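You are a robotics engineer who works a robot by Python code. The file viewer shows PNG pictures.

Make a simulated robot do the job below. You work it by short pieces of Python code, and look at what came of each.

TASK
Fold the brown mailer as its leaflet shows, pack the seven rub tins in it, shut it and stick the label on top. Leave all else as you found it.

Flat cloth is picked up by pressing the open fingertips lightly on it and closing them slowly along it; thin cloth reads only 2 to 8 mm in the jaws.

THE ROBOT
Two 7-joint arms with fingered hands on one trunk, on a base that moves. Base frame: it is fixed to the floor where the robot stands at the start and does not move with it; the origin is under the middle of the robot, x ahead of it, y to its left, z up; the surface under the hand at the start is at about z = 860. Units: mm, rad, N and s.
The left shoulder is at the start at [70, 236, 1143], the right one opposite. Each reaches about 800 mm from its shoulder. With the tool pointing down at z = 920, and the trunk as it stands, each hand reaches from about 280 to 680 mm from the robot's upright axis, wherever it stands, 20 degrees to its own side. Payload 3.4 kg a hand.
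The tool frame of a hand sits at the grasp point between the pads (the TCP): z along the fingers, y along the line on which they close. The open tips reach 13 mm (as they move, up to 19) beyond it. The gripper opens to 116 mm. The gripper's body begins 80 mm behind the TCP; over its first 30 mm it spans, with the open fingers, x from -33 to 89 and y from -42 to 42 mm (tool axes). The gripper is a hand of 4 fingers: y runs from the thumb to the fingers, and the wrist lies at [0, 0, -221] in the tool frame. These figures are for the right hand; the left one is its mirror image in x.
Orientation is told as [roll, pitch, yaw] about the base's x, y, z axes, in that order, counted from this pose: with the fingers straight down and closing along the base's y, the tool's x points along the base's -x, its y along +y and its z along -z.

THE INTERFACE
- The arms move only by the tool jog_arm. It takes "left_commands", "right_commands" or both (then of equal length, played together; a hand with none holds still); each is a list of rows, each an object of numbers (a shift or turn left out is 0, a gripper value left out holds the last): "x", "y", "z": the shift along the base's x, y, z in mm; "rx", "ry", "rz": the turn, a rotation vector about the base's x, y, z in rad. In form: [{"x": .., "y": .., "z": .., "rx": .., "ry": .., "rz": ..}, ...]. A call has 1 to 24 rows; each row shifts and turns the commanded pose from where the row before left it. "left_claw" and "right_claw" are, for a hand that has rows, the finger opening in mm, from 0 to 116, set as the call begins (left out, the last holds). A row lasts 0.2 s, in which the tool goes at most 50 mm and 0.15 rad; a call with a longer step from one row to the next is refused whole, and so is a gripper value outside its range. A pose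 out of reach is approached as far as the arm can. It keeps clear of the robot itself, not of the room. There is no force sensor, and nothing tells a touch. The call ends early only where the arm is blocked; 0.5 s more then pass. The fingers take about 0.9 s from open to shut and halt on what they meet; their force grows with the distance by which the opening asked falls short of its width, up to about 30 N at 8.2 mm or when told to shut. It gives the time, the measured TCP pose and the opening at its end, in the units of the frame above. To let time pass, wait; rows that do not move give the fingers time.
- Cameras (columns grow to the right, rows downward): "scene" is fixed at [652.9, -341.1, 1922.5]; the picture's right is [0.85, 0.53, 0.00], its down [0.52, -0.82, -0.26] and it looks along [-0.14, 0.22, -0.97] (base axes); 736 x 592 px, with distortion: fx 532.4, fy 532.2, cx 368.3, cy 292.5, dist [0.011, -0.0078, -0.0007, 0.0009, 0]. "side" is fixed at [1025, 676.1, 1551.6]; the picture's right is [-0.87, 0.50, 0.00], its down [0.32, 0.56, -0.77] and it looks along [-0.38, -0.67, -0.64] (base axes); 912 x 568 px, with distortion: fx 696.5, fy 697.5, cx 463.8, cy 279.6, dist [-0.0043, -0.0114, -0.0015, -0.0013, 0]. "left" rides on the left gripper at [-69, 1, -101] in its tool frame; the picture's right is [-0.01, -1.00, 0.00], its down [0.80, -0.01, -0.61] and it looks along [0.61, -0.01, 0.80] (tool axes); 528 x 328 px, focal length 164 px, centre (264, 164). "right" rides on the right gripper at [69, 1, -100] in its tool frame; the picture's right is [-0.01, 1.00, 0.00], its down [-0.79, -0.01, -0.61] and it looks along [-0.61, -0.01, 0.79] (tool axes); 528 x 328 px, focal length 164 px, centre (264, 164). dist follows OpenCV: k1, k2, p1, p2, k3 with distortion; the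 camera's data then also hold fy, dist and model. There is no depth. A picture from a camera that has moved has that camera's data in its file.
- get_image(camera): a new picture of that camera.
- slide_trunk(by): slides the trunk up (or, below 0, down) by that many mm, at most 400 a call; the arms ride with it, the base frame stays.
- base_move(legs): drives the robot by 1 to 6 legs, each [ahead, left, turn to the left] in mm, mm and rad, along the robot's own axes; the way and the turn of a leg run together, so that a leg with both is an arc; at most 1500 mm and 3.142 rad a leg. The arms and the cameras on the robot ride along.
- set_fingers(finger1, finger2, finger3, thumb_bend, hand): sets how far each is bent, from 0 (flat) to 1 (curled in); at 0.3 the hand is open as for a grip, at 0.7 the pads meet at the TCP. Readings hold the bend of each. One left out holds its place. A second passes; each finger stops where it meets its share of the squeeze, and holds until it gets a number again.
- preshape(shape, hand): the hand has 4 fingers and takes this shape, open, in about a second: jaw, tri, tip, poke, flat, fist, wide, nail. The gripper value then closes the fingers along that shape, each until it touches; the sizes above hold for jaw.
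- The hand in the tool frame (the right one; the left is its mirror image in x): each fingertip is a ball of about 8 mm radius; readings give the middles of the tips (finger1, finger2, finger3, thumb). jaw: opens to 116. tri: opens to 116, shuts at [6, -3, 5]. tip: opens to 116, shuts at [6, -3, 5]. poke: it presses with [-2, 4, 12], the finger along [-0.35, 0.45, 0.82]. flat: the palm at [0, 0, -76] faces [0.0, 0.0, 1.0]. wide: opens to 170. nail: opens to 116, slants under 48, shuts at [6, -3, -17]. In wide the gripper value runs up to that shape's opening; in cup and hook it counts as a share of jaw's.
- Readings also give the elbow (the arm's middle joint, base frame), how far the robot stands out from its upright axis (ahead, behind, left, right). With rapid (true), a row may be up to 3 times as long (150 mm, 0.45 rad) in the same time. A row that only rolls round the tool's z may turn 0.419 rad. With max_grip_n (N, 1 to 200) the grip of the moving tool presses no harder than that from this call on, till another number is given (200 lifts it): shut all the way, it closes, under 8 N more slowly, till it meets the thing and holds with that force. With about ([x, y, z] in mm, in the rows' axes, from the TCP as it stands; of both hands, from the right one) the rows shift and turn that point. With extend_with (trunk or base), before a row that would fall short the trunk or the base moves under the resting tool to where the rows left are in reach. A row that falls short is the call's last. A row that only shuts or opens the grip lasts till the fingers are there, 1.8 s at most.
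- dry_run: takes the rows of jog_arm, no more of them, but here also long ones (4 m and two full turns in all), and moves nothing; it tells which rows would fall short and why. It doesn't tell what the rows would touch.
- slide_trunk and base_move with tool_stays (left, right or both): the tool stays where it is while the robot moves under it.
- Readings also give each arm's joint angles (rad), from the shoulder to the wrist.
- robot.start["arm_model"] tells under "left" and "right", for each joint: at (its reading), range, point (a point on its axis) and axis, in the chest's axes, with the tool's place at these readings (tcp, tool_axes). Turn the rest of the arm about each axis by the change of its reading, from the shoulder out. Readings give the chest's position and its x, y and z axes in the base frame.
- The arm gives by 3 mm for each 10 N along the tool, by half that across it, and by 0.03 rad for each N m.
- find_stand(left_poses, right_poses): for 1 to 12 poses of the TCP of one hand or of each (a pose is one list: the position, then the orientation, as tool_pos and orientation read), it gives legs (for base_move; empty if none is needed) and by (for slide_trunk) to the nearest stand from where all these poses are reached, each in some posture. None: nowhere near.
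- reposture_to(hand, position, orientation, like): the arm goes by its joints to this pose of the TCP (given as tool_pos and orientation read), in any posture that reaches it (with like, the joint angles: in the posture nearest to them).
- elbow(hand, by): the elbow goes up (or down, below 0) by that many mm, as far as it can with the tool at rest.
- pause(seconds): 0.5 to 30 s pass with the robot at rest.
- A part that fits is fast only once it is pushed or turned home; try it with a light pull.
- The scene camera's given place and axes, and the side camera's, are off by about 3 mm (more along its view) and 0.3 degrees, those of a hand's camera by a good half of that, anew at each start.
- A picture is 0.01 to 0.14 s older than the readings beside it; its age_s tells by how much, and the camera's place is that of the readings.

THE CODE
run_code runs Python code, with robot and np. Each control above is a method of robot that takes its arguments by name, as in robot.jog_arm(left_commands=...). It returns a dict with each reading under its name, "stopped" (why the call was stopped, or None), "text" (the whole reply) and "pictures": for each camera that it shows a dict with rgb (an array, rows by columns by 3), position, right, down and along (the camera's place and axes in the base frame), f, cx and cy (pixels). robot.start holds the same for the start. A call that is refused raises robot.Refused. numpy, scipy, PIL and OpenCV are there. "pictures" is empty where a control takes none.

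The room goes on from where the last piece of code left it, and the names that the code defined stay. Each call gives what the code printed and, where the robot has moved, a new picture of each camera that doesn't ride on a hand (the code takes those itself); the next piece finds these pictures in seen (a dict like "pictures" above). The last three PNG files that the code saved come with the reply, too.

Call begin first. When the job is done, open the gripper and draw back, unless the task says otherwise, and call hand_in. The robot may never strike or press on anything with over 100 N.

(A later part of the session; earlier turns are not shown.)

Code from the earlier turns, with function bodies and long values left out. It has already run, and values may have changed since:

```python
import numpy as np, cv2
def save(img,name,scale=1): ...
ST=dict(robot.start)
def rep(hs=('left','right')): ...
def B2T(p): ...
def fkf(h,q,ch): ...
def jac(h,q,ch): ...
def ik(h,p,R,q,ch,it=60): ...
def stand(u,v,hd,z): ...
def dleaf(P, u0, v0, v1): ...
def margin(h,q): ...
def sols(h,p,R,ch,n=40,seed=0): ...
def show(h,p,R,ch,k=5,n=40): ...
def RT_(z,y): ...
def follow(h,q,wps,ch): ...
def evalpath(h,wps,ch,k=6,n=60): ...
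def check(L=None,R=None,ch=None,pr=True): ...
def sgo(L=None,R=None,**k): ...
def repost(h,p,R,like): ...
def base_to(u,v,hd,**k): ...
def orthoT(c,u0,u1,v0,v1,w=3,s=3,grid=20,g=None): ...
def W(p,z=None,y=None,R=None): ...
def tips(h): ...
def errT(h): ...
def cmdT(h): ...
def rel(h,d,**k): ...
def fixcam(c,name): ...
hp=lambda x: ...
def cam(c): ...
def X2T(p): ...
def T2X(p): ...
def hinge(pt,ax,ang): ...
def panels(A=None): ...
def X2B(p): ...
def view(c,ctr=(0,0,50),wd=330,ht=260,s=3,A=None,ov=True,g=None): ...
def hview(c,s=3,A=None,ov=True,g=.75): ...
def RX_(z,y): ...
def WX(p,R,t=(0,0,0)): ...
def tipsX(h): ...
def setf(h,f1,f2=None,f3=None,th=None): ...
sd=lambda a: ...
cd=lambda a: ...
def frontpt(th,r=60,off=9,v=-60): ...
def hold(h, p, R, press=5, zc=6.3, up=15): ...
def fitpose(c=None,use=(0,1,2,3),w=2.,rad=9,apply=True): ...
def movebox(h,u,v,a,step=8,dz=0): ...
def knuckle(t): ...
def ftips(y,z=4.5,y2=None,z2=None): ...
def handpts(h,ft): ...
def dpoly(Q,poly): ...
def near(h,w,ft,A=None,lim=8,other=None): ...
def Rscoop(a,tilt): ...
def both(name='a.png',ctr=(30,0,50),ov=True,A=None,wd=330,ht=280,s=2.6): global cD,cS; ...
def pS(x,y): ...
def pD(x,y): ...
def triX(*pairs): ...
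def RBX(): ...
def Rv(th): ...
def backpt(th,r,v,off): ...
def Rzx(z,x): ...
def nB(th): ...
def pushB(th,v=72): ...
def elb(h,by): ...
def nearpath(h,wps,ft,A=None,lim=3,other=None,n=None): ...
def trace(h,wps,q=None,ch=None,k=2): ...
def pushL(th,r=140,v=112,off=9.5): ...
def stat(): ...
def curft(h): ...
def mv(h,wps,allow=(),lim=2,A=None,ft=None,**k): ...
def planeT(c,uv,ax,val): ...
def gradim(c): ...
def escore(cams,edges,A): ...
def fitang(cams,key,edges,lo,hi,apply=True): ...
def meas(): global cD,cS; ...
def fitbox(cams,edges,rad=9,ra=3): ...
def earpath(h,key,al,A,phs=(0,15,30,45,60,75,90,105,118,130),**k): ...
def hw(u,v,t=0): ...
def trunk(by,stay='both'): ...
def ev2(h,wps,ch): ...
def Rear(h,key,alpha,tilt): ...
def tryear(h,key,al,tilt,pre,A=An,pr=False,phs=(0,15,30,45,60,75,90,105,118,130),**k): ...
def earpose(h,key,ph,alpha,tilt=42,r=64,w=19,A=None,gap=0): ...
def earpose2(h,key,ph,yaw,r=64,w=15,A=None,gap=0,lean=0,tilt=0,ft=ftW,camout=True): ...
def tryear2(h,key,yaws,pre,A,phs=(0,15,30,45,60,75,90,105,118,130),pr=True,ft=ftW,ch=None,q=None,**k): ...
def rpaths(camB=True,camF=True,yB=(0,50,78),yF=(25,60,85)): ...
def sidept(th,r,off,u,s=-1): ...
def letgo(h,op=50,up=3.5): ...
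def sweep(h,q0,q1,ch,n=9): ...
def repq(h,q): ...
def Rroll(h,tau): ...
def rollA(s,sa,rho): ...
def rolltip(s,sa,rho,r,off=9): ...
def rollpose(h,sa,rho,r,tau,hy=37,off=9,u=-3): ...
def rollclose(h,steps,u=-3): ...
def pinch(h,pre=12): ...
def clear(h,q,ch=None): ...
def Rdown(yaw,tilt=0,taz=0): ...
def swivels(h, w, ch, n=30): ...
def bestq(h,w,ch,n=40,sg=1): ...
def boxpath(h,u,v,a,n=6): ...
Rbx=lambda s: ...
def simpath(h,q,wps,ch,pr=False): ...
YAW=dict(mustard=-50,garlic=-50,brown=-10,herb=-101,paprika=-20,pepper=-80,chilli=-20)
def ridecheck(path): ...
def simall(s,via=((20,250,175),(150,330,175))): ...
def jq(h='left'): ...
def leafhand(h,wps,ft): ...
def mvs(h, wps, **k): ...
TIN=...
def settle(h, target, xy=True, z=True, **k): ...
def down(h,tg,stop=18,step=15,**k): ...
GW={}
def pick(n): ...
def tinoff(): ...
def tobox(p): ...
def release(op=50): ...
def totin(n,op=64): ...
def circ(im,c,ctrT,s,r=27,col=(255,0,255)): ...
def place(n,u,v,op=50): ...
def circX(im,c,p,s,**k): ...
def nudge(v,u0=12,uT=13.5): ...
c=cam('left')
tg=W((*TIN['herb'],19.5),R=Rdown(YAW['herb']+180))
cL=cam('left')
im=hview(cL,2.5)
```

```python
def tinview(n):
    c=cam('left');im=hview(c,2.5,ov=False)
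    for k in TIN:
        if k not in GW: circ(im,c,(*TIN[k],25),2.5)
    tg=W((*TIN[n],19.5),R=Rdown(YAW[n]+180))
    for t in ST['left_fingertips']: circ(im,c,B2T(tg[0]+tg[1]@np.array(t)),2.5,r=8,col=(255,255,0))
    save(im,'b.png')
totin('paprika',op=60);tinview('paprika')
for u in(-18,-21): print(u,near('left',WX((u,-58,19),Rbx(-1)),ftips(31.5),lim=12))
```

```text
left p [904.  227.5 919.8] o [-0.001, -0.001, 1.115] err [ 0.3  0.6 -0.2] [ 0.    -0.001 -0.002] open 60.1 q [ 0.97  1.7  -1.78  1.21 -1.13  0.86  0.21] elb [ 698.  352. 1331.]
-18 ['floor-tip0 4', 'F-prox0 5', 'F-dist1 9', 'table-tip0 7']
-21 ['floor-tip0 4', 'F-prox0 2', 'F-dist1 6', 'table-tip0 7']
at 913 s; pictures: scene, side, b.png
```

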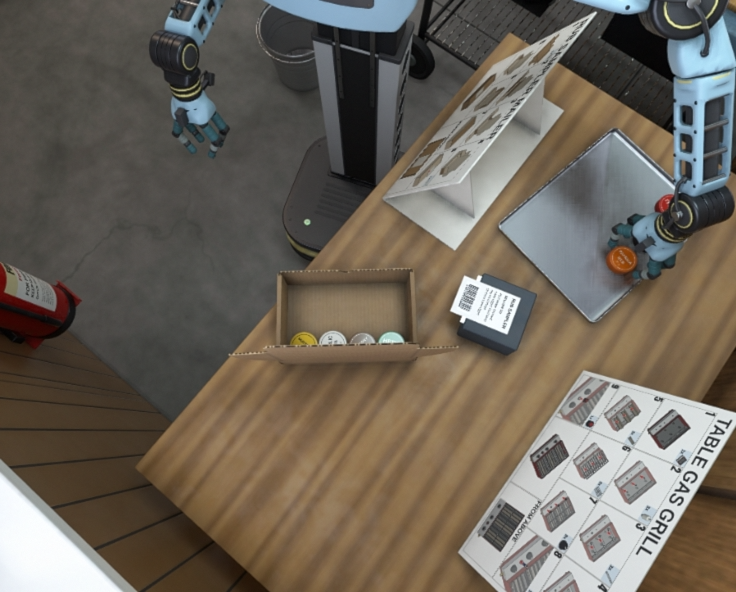

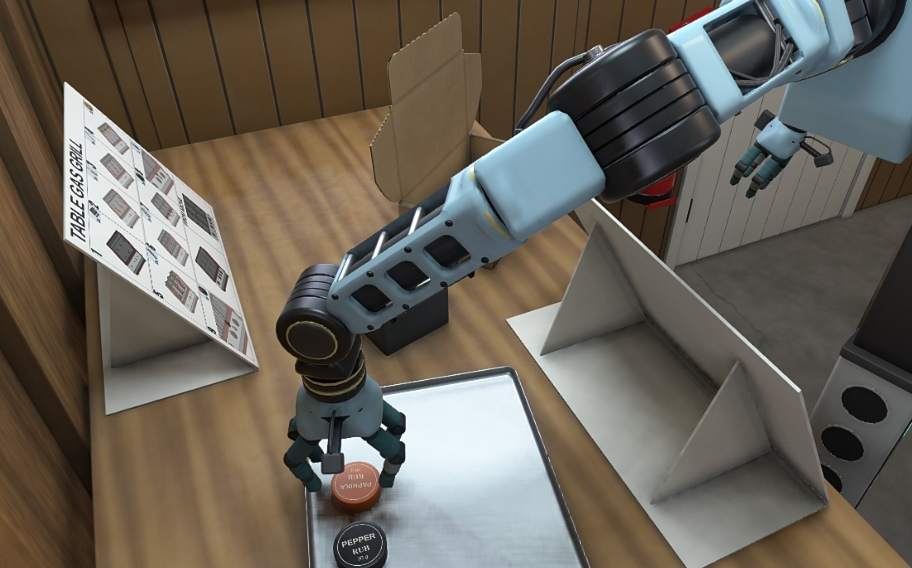

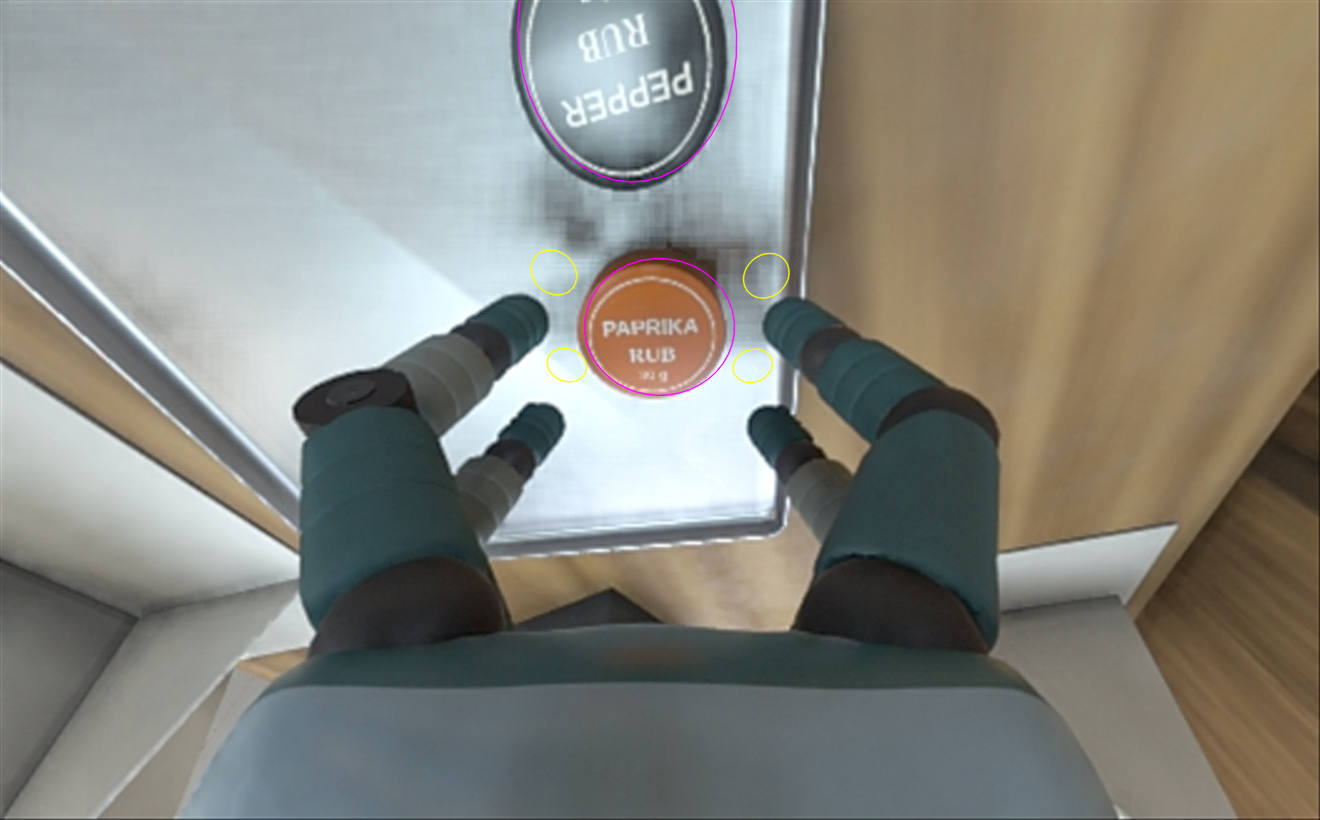

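```python
TIN['paprika']=(335.3,545.3);TIN['pepper']=(354,619)
pick('paprika')
assert 35<ST['left_opening']<43
tobox((-10,-57))
assert 35<ST['left_opening']<43
place('paprika',-18,-57,op=46)
mv('left',[WX((-12,-57,70),Rbx(-1))],step=15,quiet=True)
both('a.png',ctr=(0,0,50));cL=cam('left');im=hview(cL,2.5);circX(im,cL,(-18,-57),2.5);save(im,'b.png')
```

```text
at tin, err [-0.5  1.3 -0.2]
opening 38.7 [[26.6, 4.3], [28.6, 4.0], [-28.0, 4.0], [-26.6, 4.3]] w 19.2
lifted, opening 38.4
over box, opening 38.7 off [ 1.5 -0.3  0. ] 32.9
place err [ 1.2 -0.3 -0.5]
open 46.2 [[-46.7, -36.0, 49.1], [-46.9, -75.0, 48.5], [14.4, -75.1, 47.7], [14.3, -37.9, 48.9]]
at 934 s; pictures: scene, side, a.png, b.png
```

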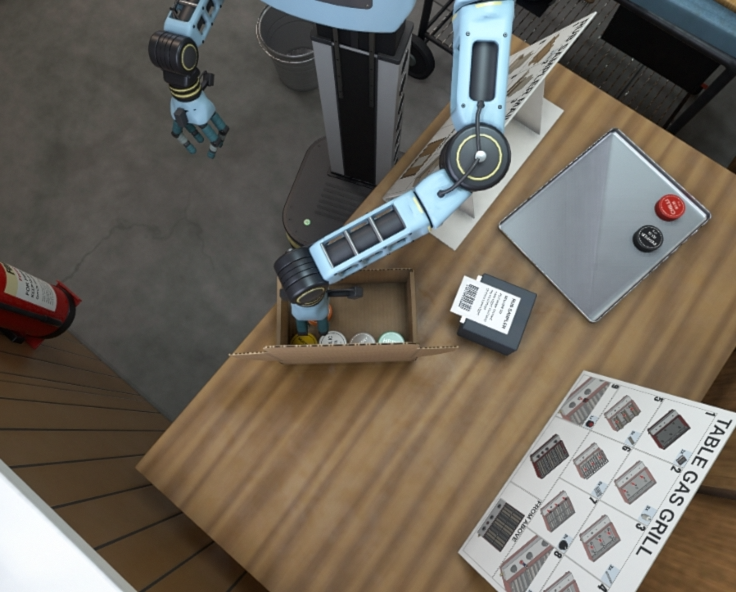

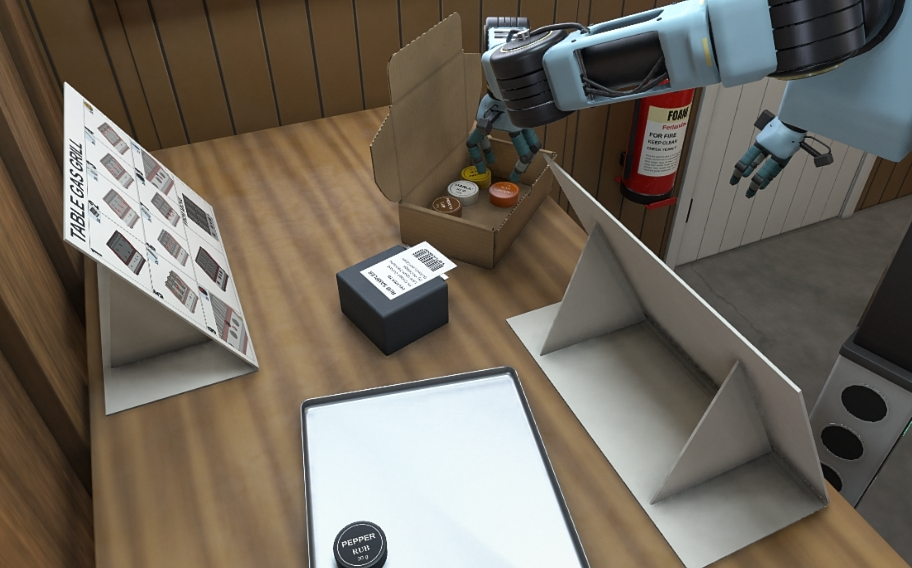

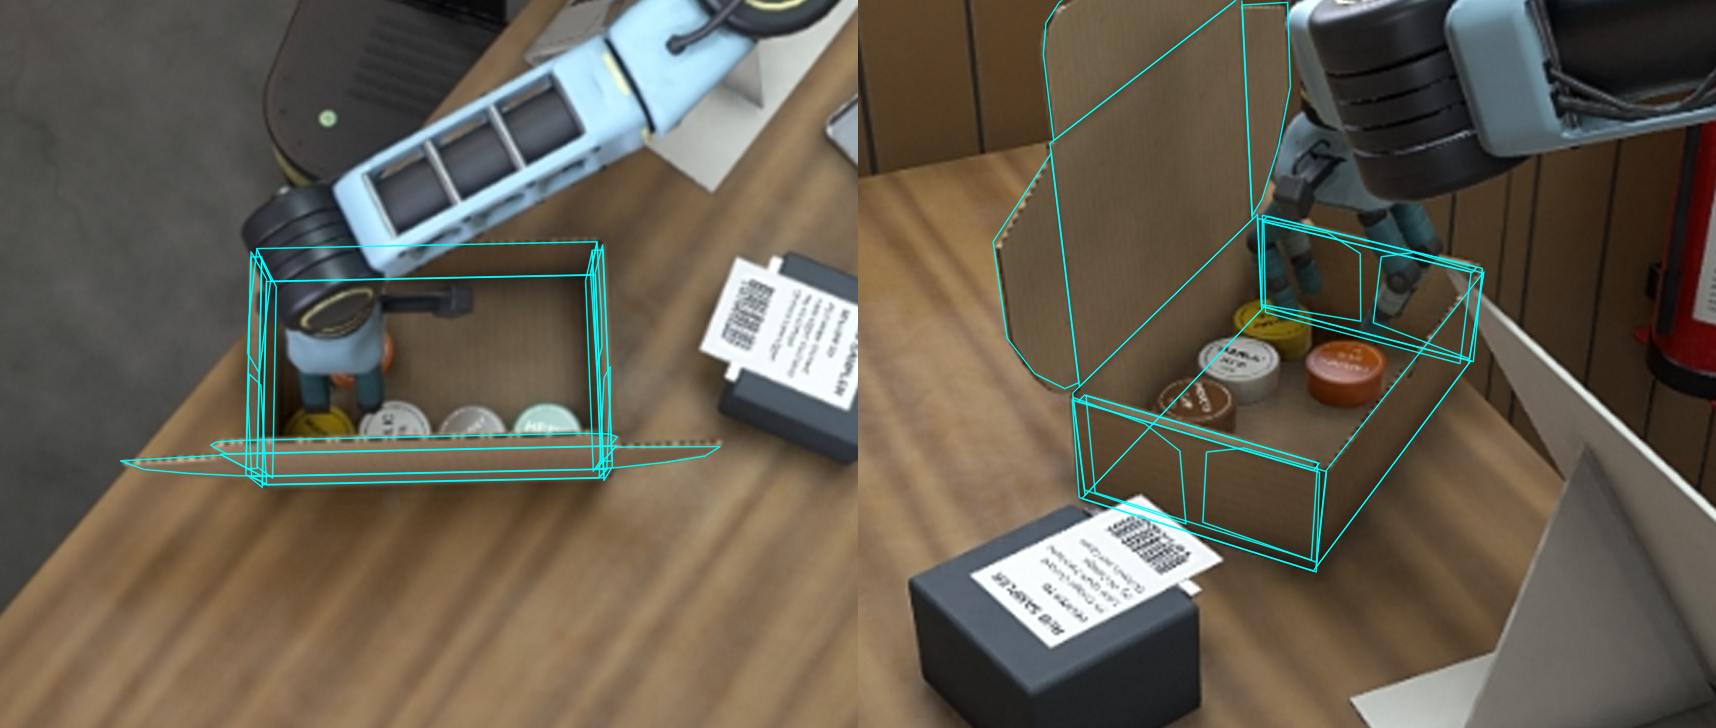

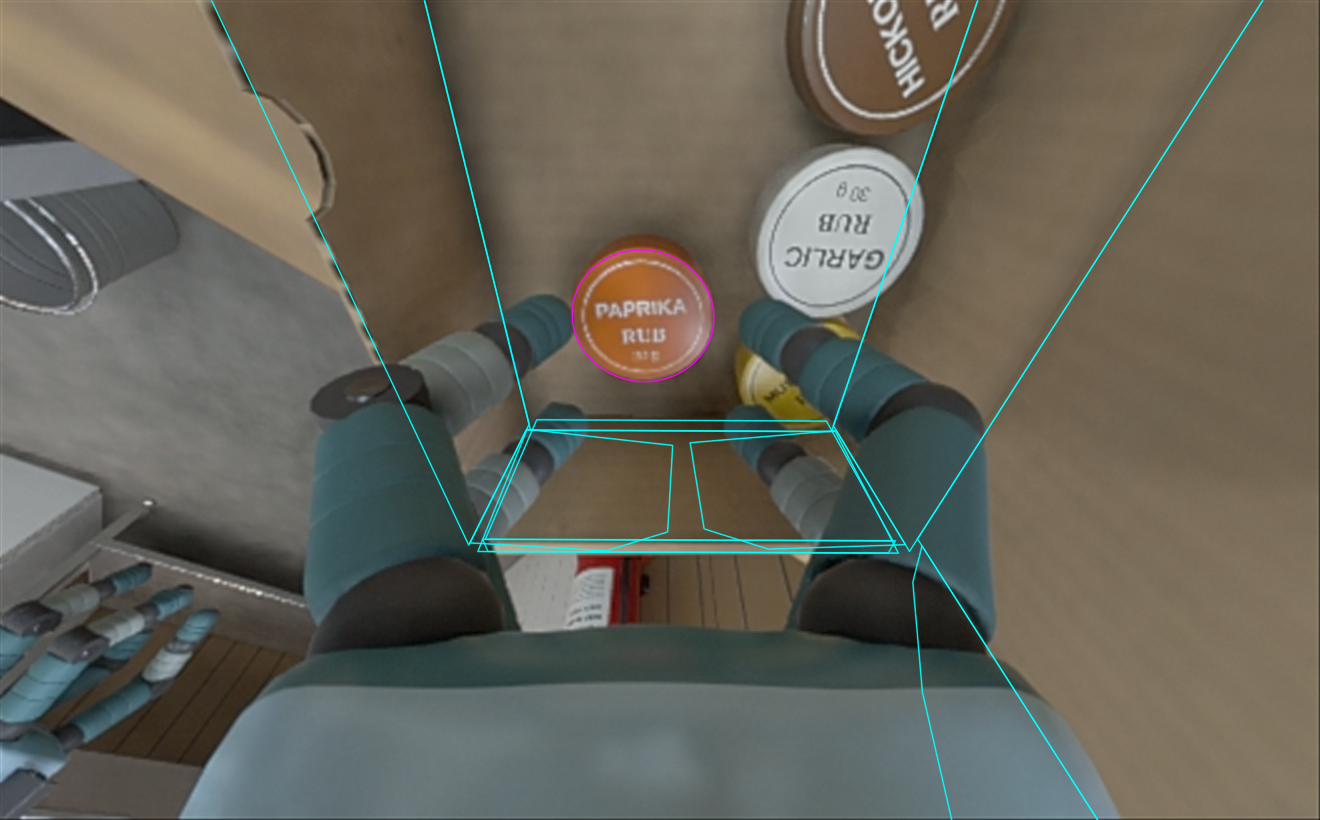

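```python
totin('pepper',op=60);tinview('pepper')
```

```text
left p [927.8 299.8 922.6] o [0.004, 0.0, 0.069] err [0.4 0.5 2.6] [ 0.004  0.    -0.001] open 59.0 q [ 1.08  1.76 -1.98  1.09 -0.96  0.87 -1.1 ] elb [ 695.  369. 1331.]
at 944 s; pictures: scene, side, b.png
```

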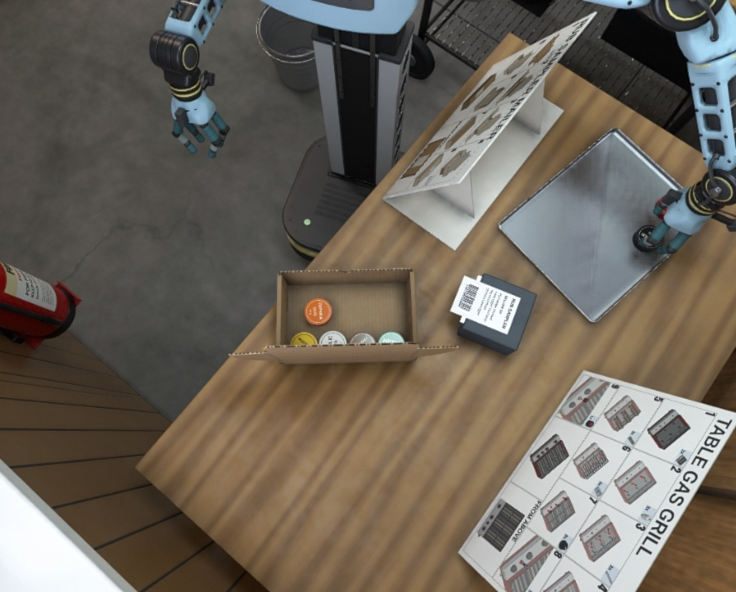

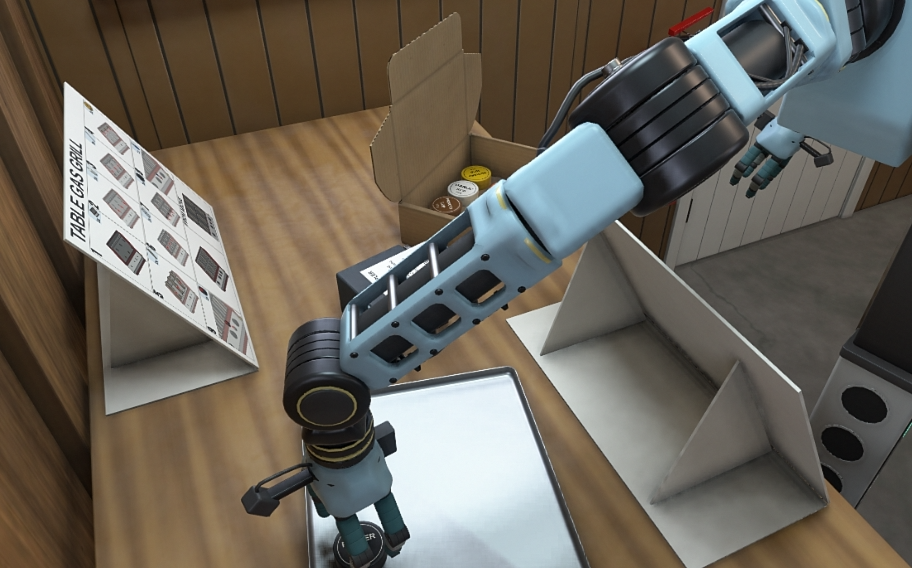

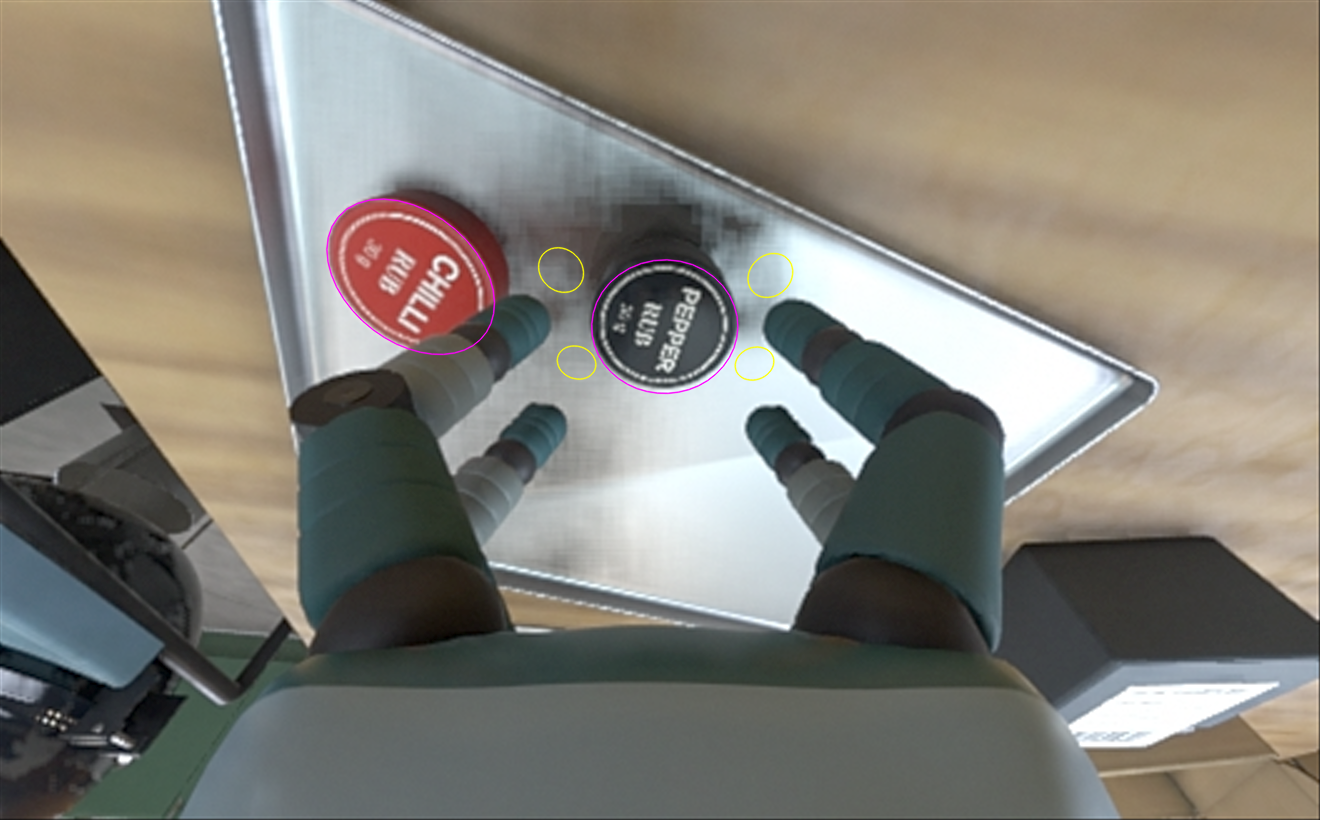

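```python
pick('pepper')
assert 35<ST['left_opening']<43
tobox((-10,2))
assert 35<ST['left_opening']<43
place('pepper',-17.5,2,op=46)
mv('left',[WX((-12,2,70),Rbx(-1))],step=15,quiet=True)
cL=cam('left');im=hview(cL,2.5);circX(im,cL,(-18,2),2.5);save(im,'a.png')
totin('chilli',op=60);tinview('chilli')
```

```text
at tin, err [-0.9 -0.2 -0.3]
opening 41.2 [[27.7, 4.0], [26.1, 3.6], [-27.5, 3.7], [-26.7, 2.8]] w 19.1
lifted, opening 40.9
over box, opening 41.0 off [ 0.3 -0.5  0. ] 32.4
check left reach True margin 0.67 ('leaf', 1) qend [ 0.98  0.54 -1.4   1.25 -2.01  1.29  1.07]
Traceback (most recent call last):
  File "code181", line 5, in <module>
    place('pepper',-17.5,2,op=46)
    ~~~~~^^^^^^^^^^^^^^^^^^^^^^^^
  File "code170", line 5, in place
    print('place err',down('left',tg,stop=24))
                      ~~~~^^^^^^^^^^^^^^^^^^^
  File "code160", line 11, in down
    sgo(**{key:[(tg[0]+[0,0,stop-2]-.8*e,tg[1]),(tg[0]-.8*e,tg[1])]},step=5,quiet=True)
    ~~~^^^^^^^^^^^^^^^^^^^^^^^^^^^^^^^^^^^^^^^^^^^^^^^^^^^^^^^^^^^^^^^^^^^^^^^^^^^^^^^^
  File "code14", line 16, in sgo
    if not check(L,R,pr=False): raise RuntimeError('check failed')
                                ^^^^^^^^^^^^^^^^^^^^^^^^^^^^^^^^^^
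RuntimeError: check failed
at 960 s; pictures: scene, side
```

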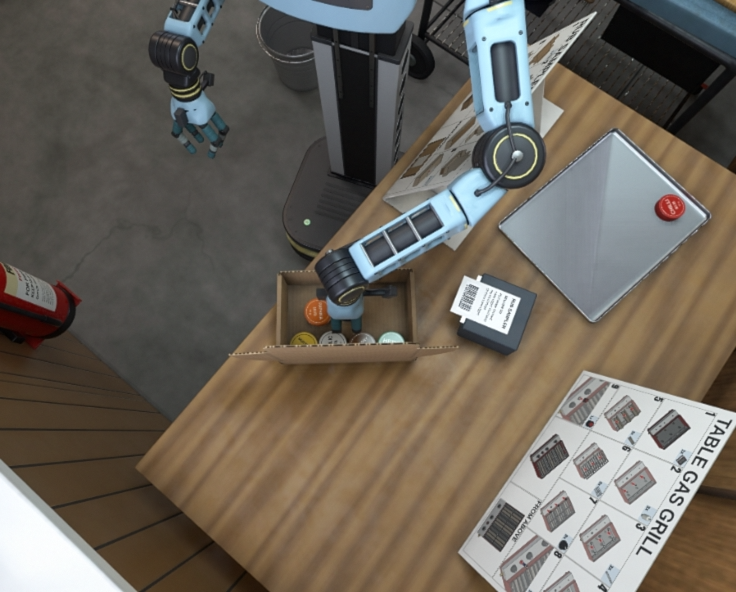

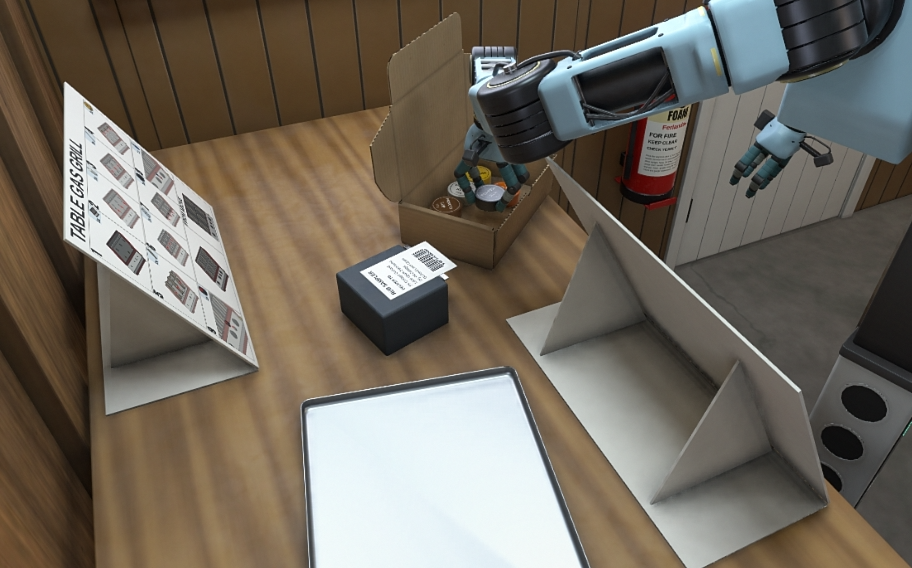

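```python
rep();print(clear('left',jq('left')),ST['chest'] if 'chest' in ST else [k for k in ST])
stat()
```

```text
left p [ 486.5 -164.9  906.4] o [0.003, 0.001, 0.582] err [-0.2  0.2  2.8] [ 0.002  0.002 -0.001] open 41.0 q [ 1.02  0.59 -1.38  1.35 -1.99  1.35  1.1 ] elb [ 610.  106. 1202.]
right p [ 16.1 -17.7 868.4] o [0.095, -0.291, -1.327] err [0.6 1.3 0.4] [-0.     0.001  0.001] open 29.8 q [-0.83  0.03  0.09  2.34  0.2  -1.23 -1.65] elb [ -79.  337. 1124.]
('leaf', 15) ['stopped', 'text', 't', 'left_tool_pos', 'left_orientation', 'left_opening', 'left_shape', 'left_bend', 'left_fingertips', 'left_joint angles', 'left_elbow', 'right_tool_pos', 'right_orientation', 'right_opening', 'right_shape', 'right_bend', 'right_fingertips', 'right_joint angles', 'right_elbow', 'trunk travel left (down, up)', 'robot x, y, heading', 'stands out', 'chest position', 'chest axes', 'pictures', 'arm_model', "left joints allow a turn about the tool's z of", "right joints allow a turn about the tool's z of", 'right hand out of reach, approached as far as the arm can', 'left hand out of reach, approached as far as the arm can']
leafS 0.1 0.0 (0.91); leafD 0.1 -0.0 (0.85); disp -0.0 0.0 (1.01); grill -0.0 0.0 (0.99); tray -0.0 0.0 (0.44)
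at 960 s; pictures: none, as the robot has not moved
```

```python
sgo(L=[WX((-15,2,75),Rbx(-1))],step=15,quiet=True)
elb('left',55)
print(check(L=[WX((-17.5,2,19),Rbx(-1))]),ST['chest position'],ST['trunk travel left (down, up)'],ST['left_opening'])
print(check(L=[WX((-17.5,60,19),Rbx(-1))]))
```

```text
left elbowT [ 73. 372. 408.] [ 1.33  0.61 -1.77  1.4  -1.72  1.21  1.18] ('lid', 60)
check left reach True margin 0.77 ('leaf', 43) qend [ 1.22  0.53 -1.8   1.25 -1.75  1.1   1.14]
True [190.7, 285.5, 1332.8] [-837.0, 103.0] 40.9
check left reach True margin 0.75 ('leaf', 37) qend [ 1.23  0.71 -1.81  1.38 -1.76  1.07  1.1 ]
True
at 963 s; pictures: scene, side
```

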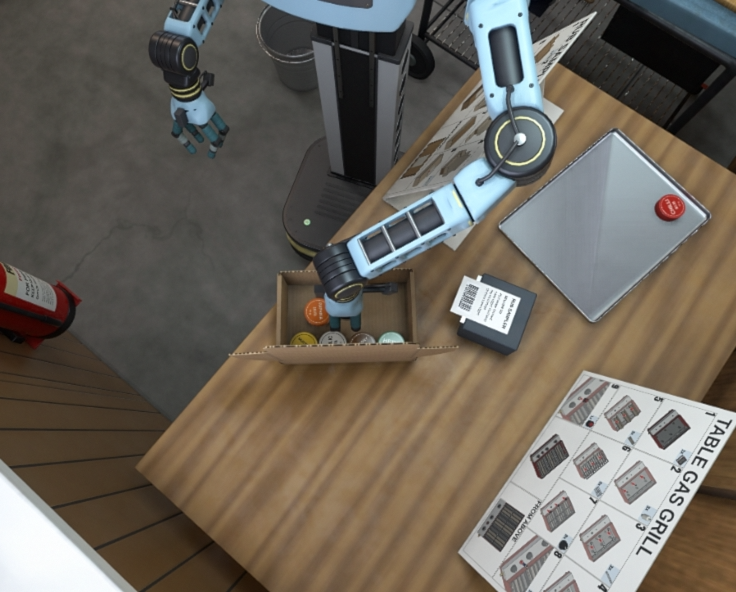

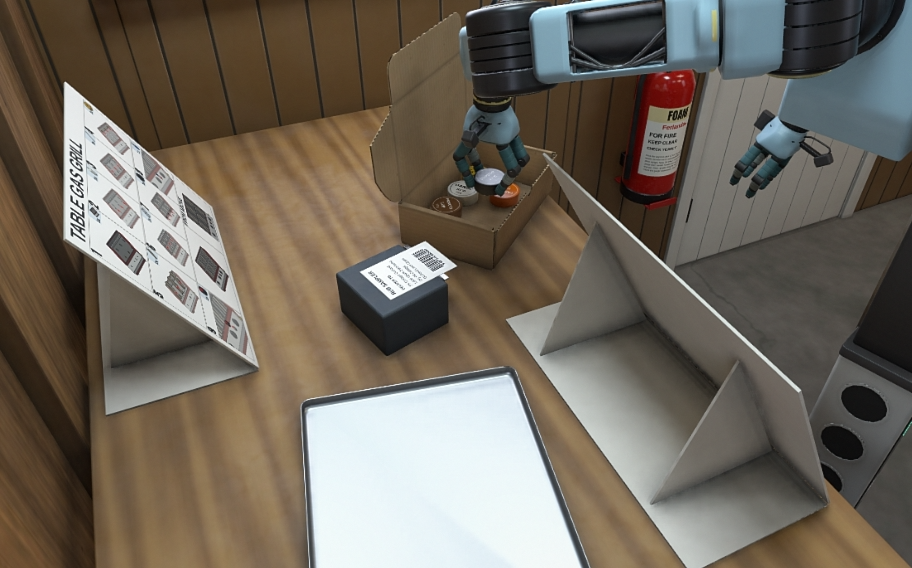

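```python
place('pepper',-17.5,2,op=47)
print(clear('left',jq('left')))
mv('left',[WX((-12,2,70),Rbx(-1))],step=15,quiet=True)
cL=cam('left');im=hview(cL,2.5);circX(im,cL,(-18,2),2.5);save(im,'a.png')
totin('chilli',op=60);tinview('chilli')
```

```text
place err [-0.5 -0.2  0.8]
open 46.9 [[-48.7, 21.0, 51.8], [-49.3, -17.2, 51.5], [13.0, -17.1, 51.2], [13.4, 21.0, 51.5]]
('lid', 63)
left p [937.8 388.  920.4] o [0.001, 0.003, 1.117] err [-0.8  0.9  0.4] [-0.002  0.002 -0.   ] open 59.8 q [ 1.8   1.95 -2.42  0.88 -1.2   1.04 -0.26] elb [ 669.  412. 1286.]
at 980 s; pictures: scene, side, a.png, b.png
```

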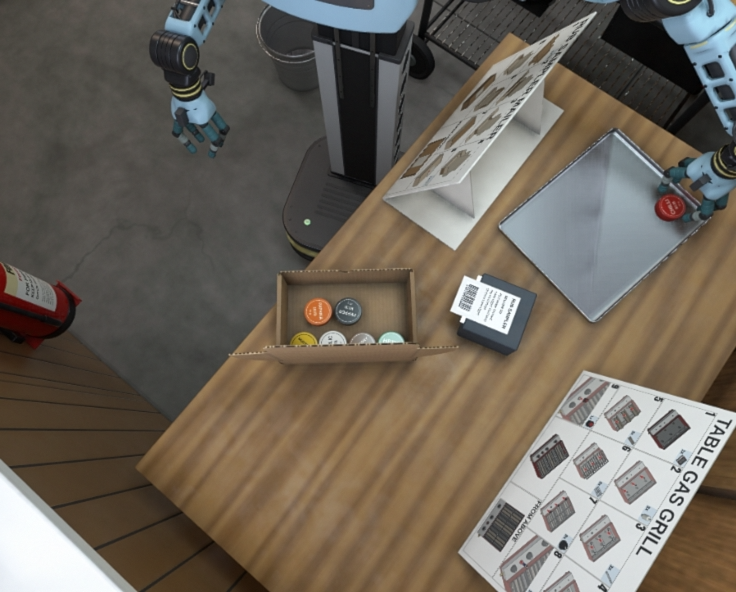

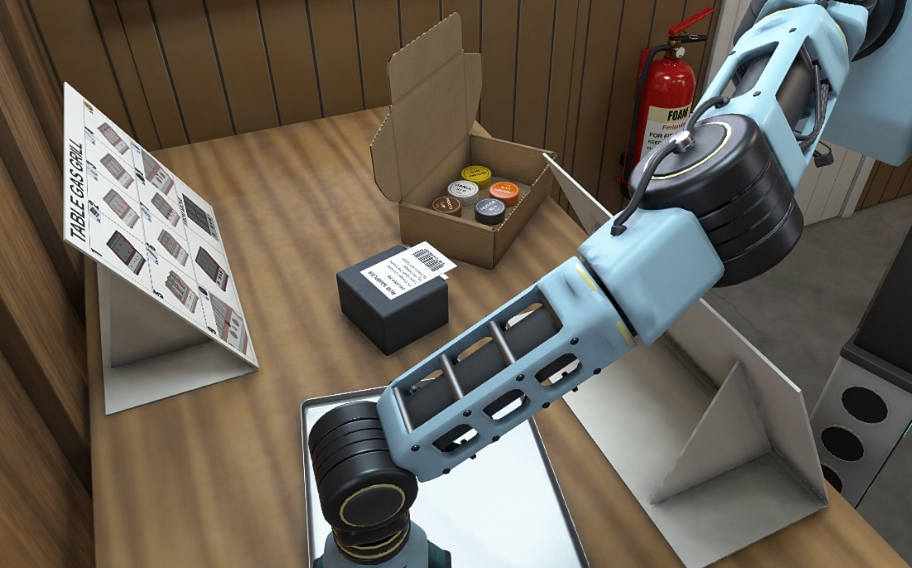

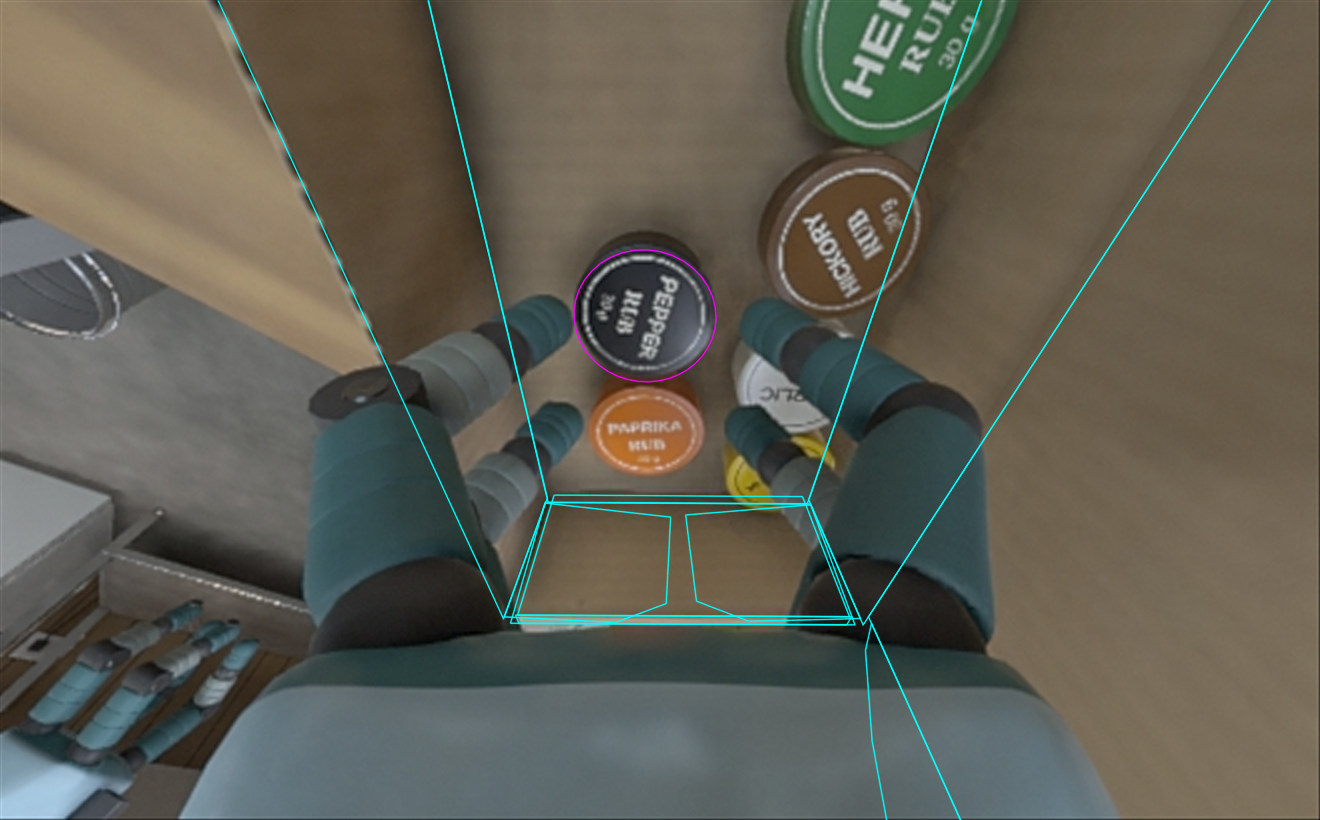

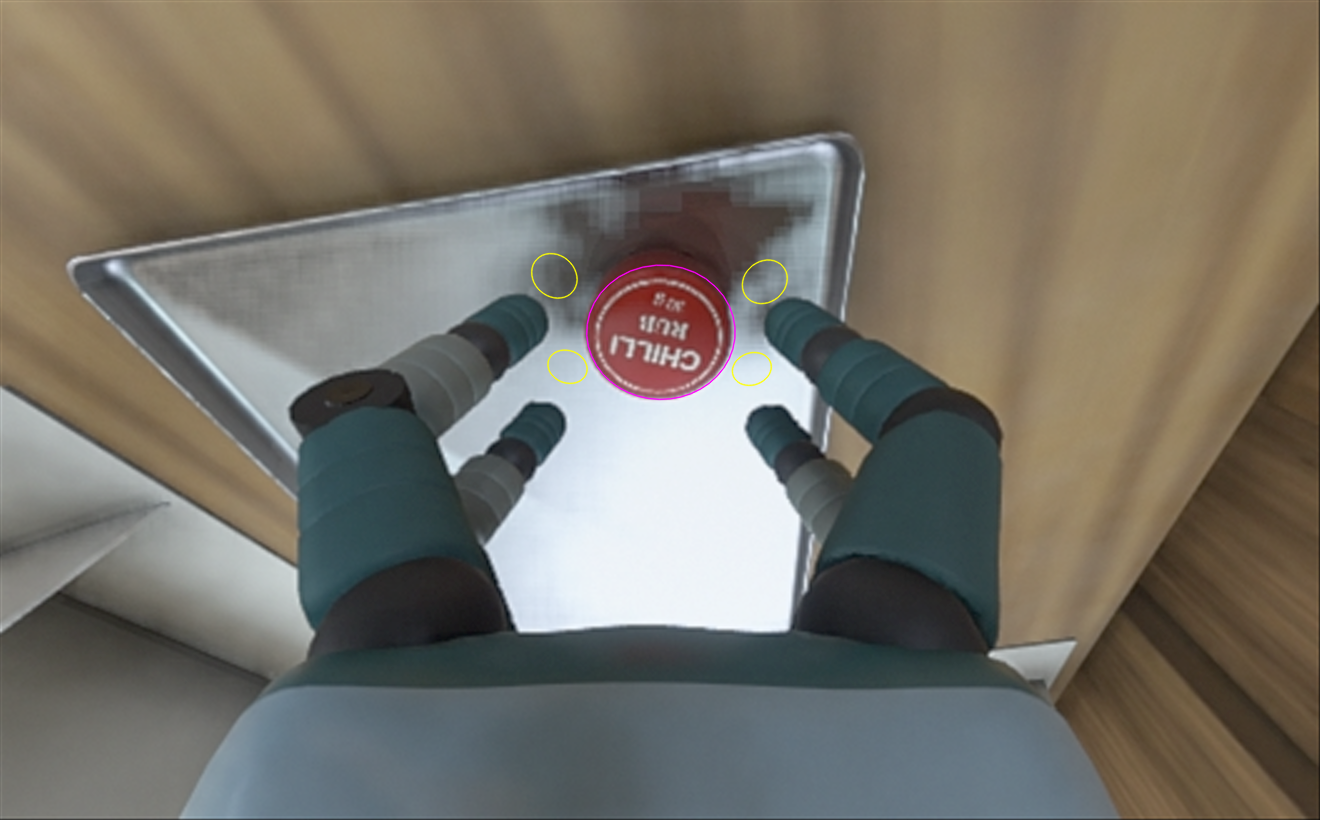

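```python
print(clear('left',jq('left')))
check(L=[W((*TIN['chilli'],19.5),R=Rdown(YAW['chilli']+180))])
pick('chilli')
assert 35<ST['left_opening']<43
print(clear('left',jq('left')));rep(['left'])
tobox((-10,61))
assert 35<ST['left_opening']<43
rep(['left']);check(L=[WX((-17.5,61,19),Rbx(-1))])
```

```text
('tab', 92)
check left reach True margin 0.01 ('tab', 52) qend [ 2.34  2.07 -2.55  0.72 -1.6   1.14 -0.29]
at tin, err [-0.1  1.4  0.7]
opening 39.9 [[25.7, 4.4], [27.9, 3.7], [-27.8, 4.1], [-25.5, 3.8]] w 20.0
lifted, opening 40.2
('leaf', 80)
left p [937.3 387.9 960.4] o [0.001, 0.003, 1.118] err [-1.5  1.4  0.9] [-0.002  0.002  0.001] open 40.2 q [ 2.05  2.14 -2.1   1.   -1.72  1.33 -0.18] elb [ 645.  438. 1258.]
over box, opening 39.5 off [ 1.  -0.2  0. ] 32.1
left p [ 535.9 -131.6  981.4] o [-0.001, -0.001, 0.586] err [0.2 1.2 3.4] [-0.    -0.001  0.003] open 39.5 q [ 1.67  0.79 -2.1   1.63 -1.52  1.12  1.15] elb [ 656.  114. 1334.]
check left reach True margin 0.43 ('tab', 51) qend [ 1.45  0.65 -2.14  1.4  -1.57  0.93  1.11]
at 994 s; pictures: scene, side
```

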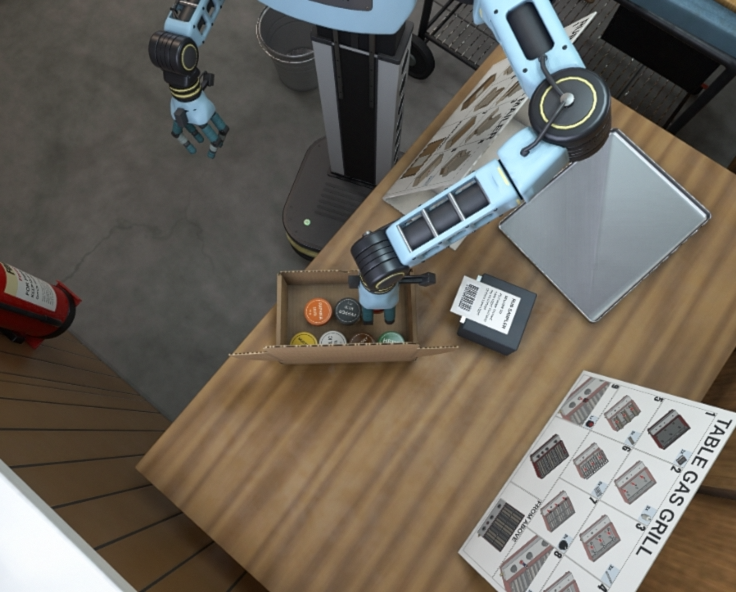

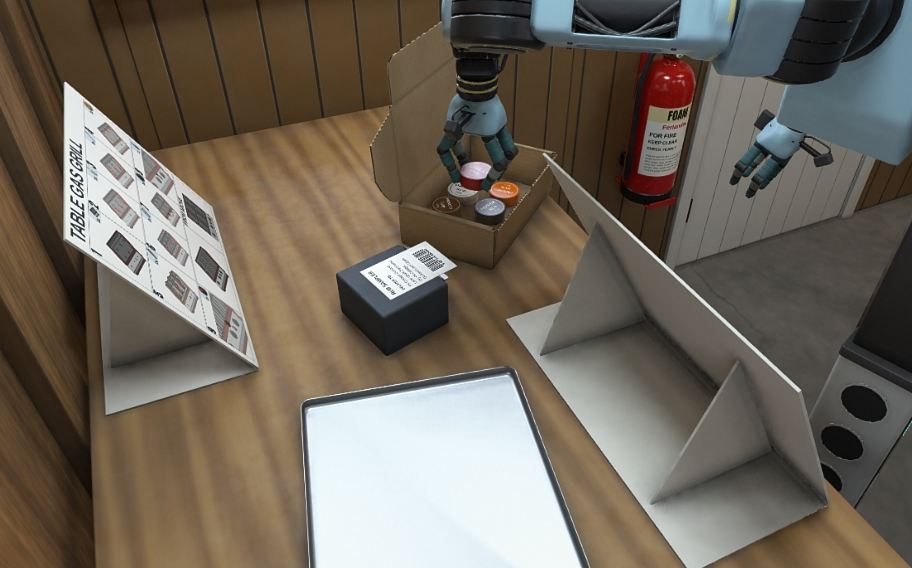

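```python
place('chilli',-17.5,61,op=47)
mv('left',[WX((-12,61,70),Rbx(-1)),WX((-12,70,135),Rbx(-1))],step=20,quiet=True)
both('a.png',ctr=(0,0,50),ov=False);cL=cam('left');im=hview(cL,2.5,ov=False);save(im,'b.png');stat()
```

```text
place err [1.6 2.2 0. ]
open 46.1 [[-50.3, 81.9, 49.6], [-50.9, 44.5, 49.6], [12.9, 44.1, 50.2], [12.4, 81.6, 49.9]]
leafS 6.6 31.4 (0.07); leafD 0.0 -0.1 (0.86); disp -0.1 0.0 (1.00); grill -0.0 0.0 (0.99); tray -0.0 -0.1 (0.23)
at 1004 s; pictures: scene, side, a.png, b.png
```

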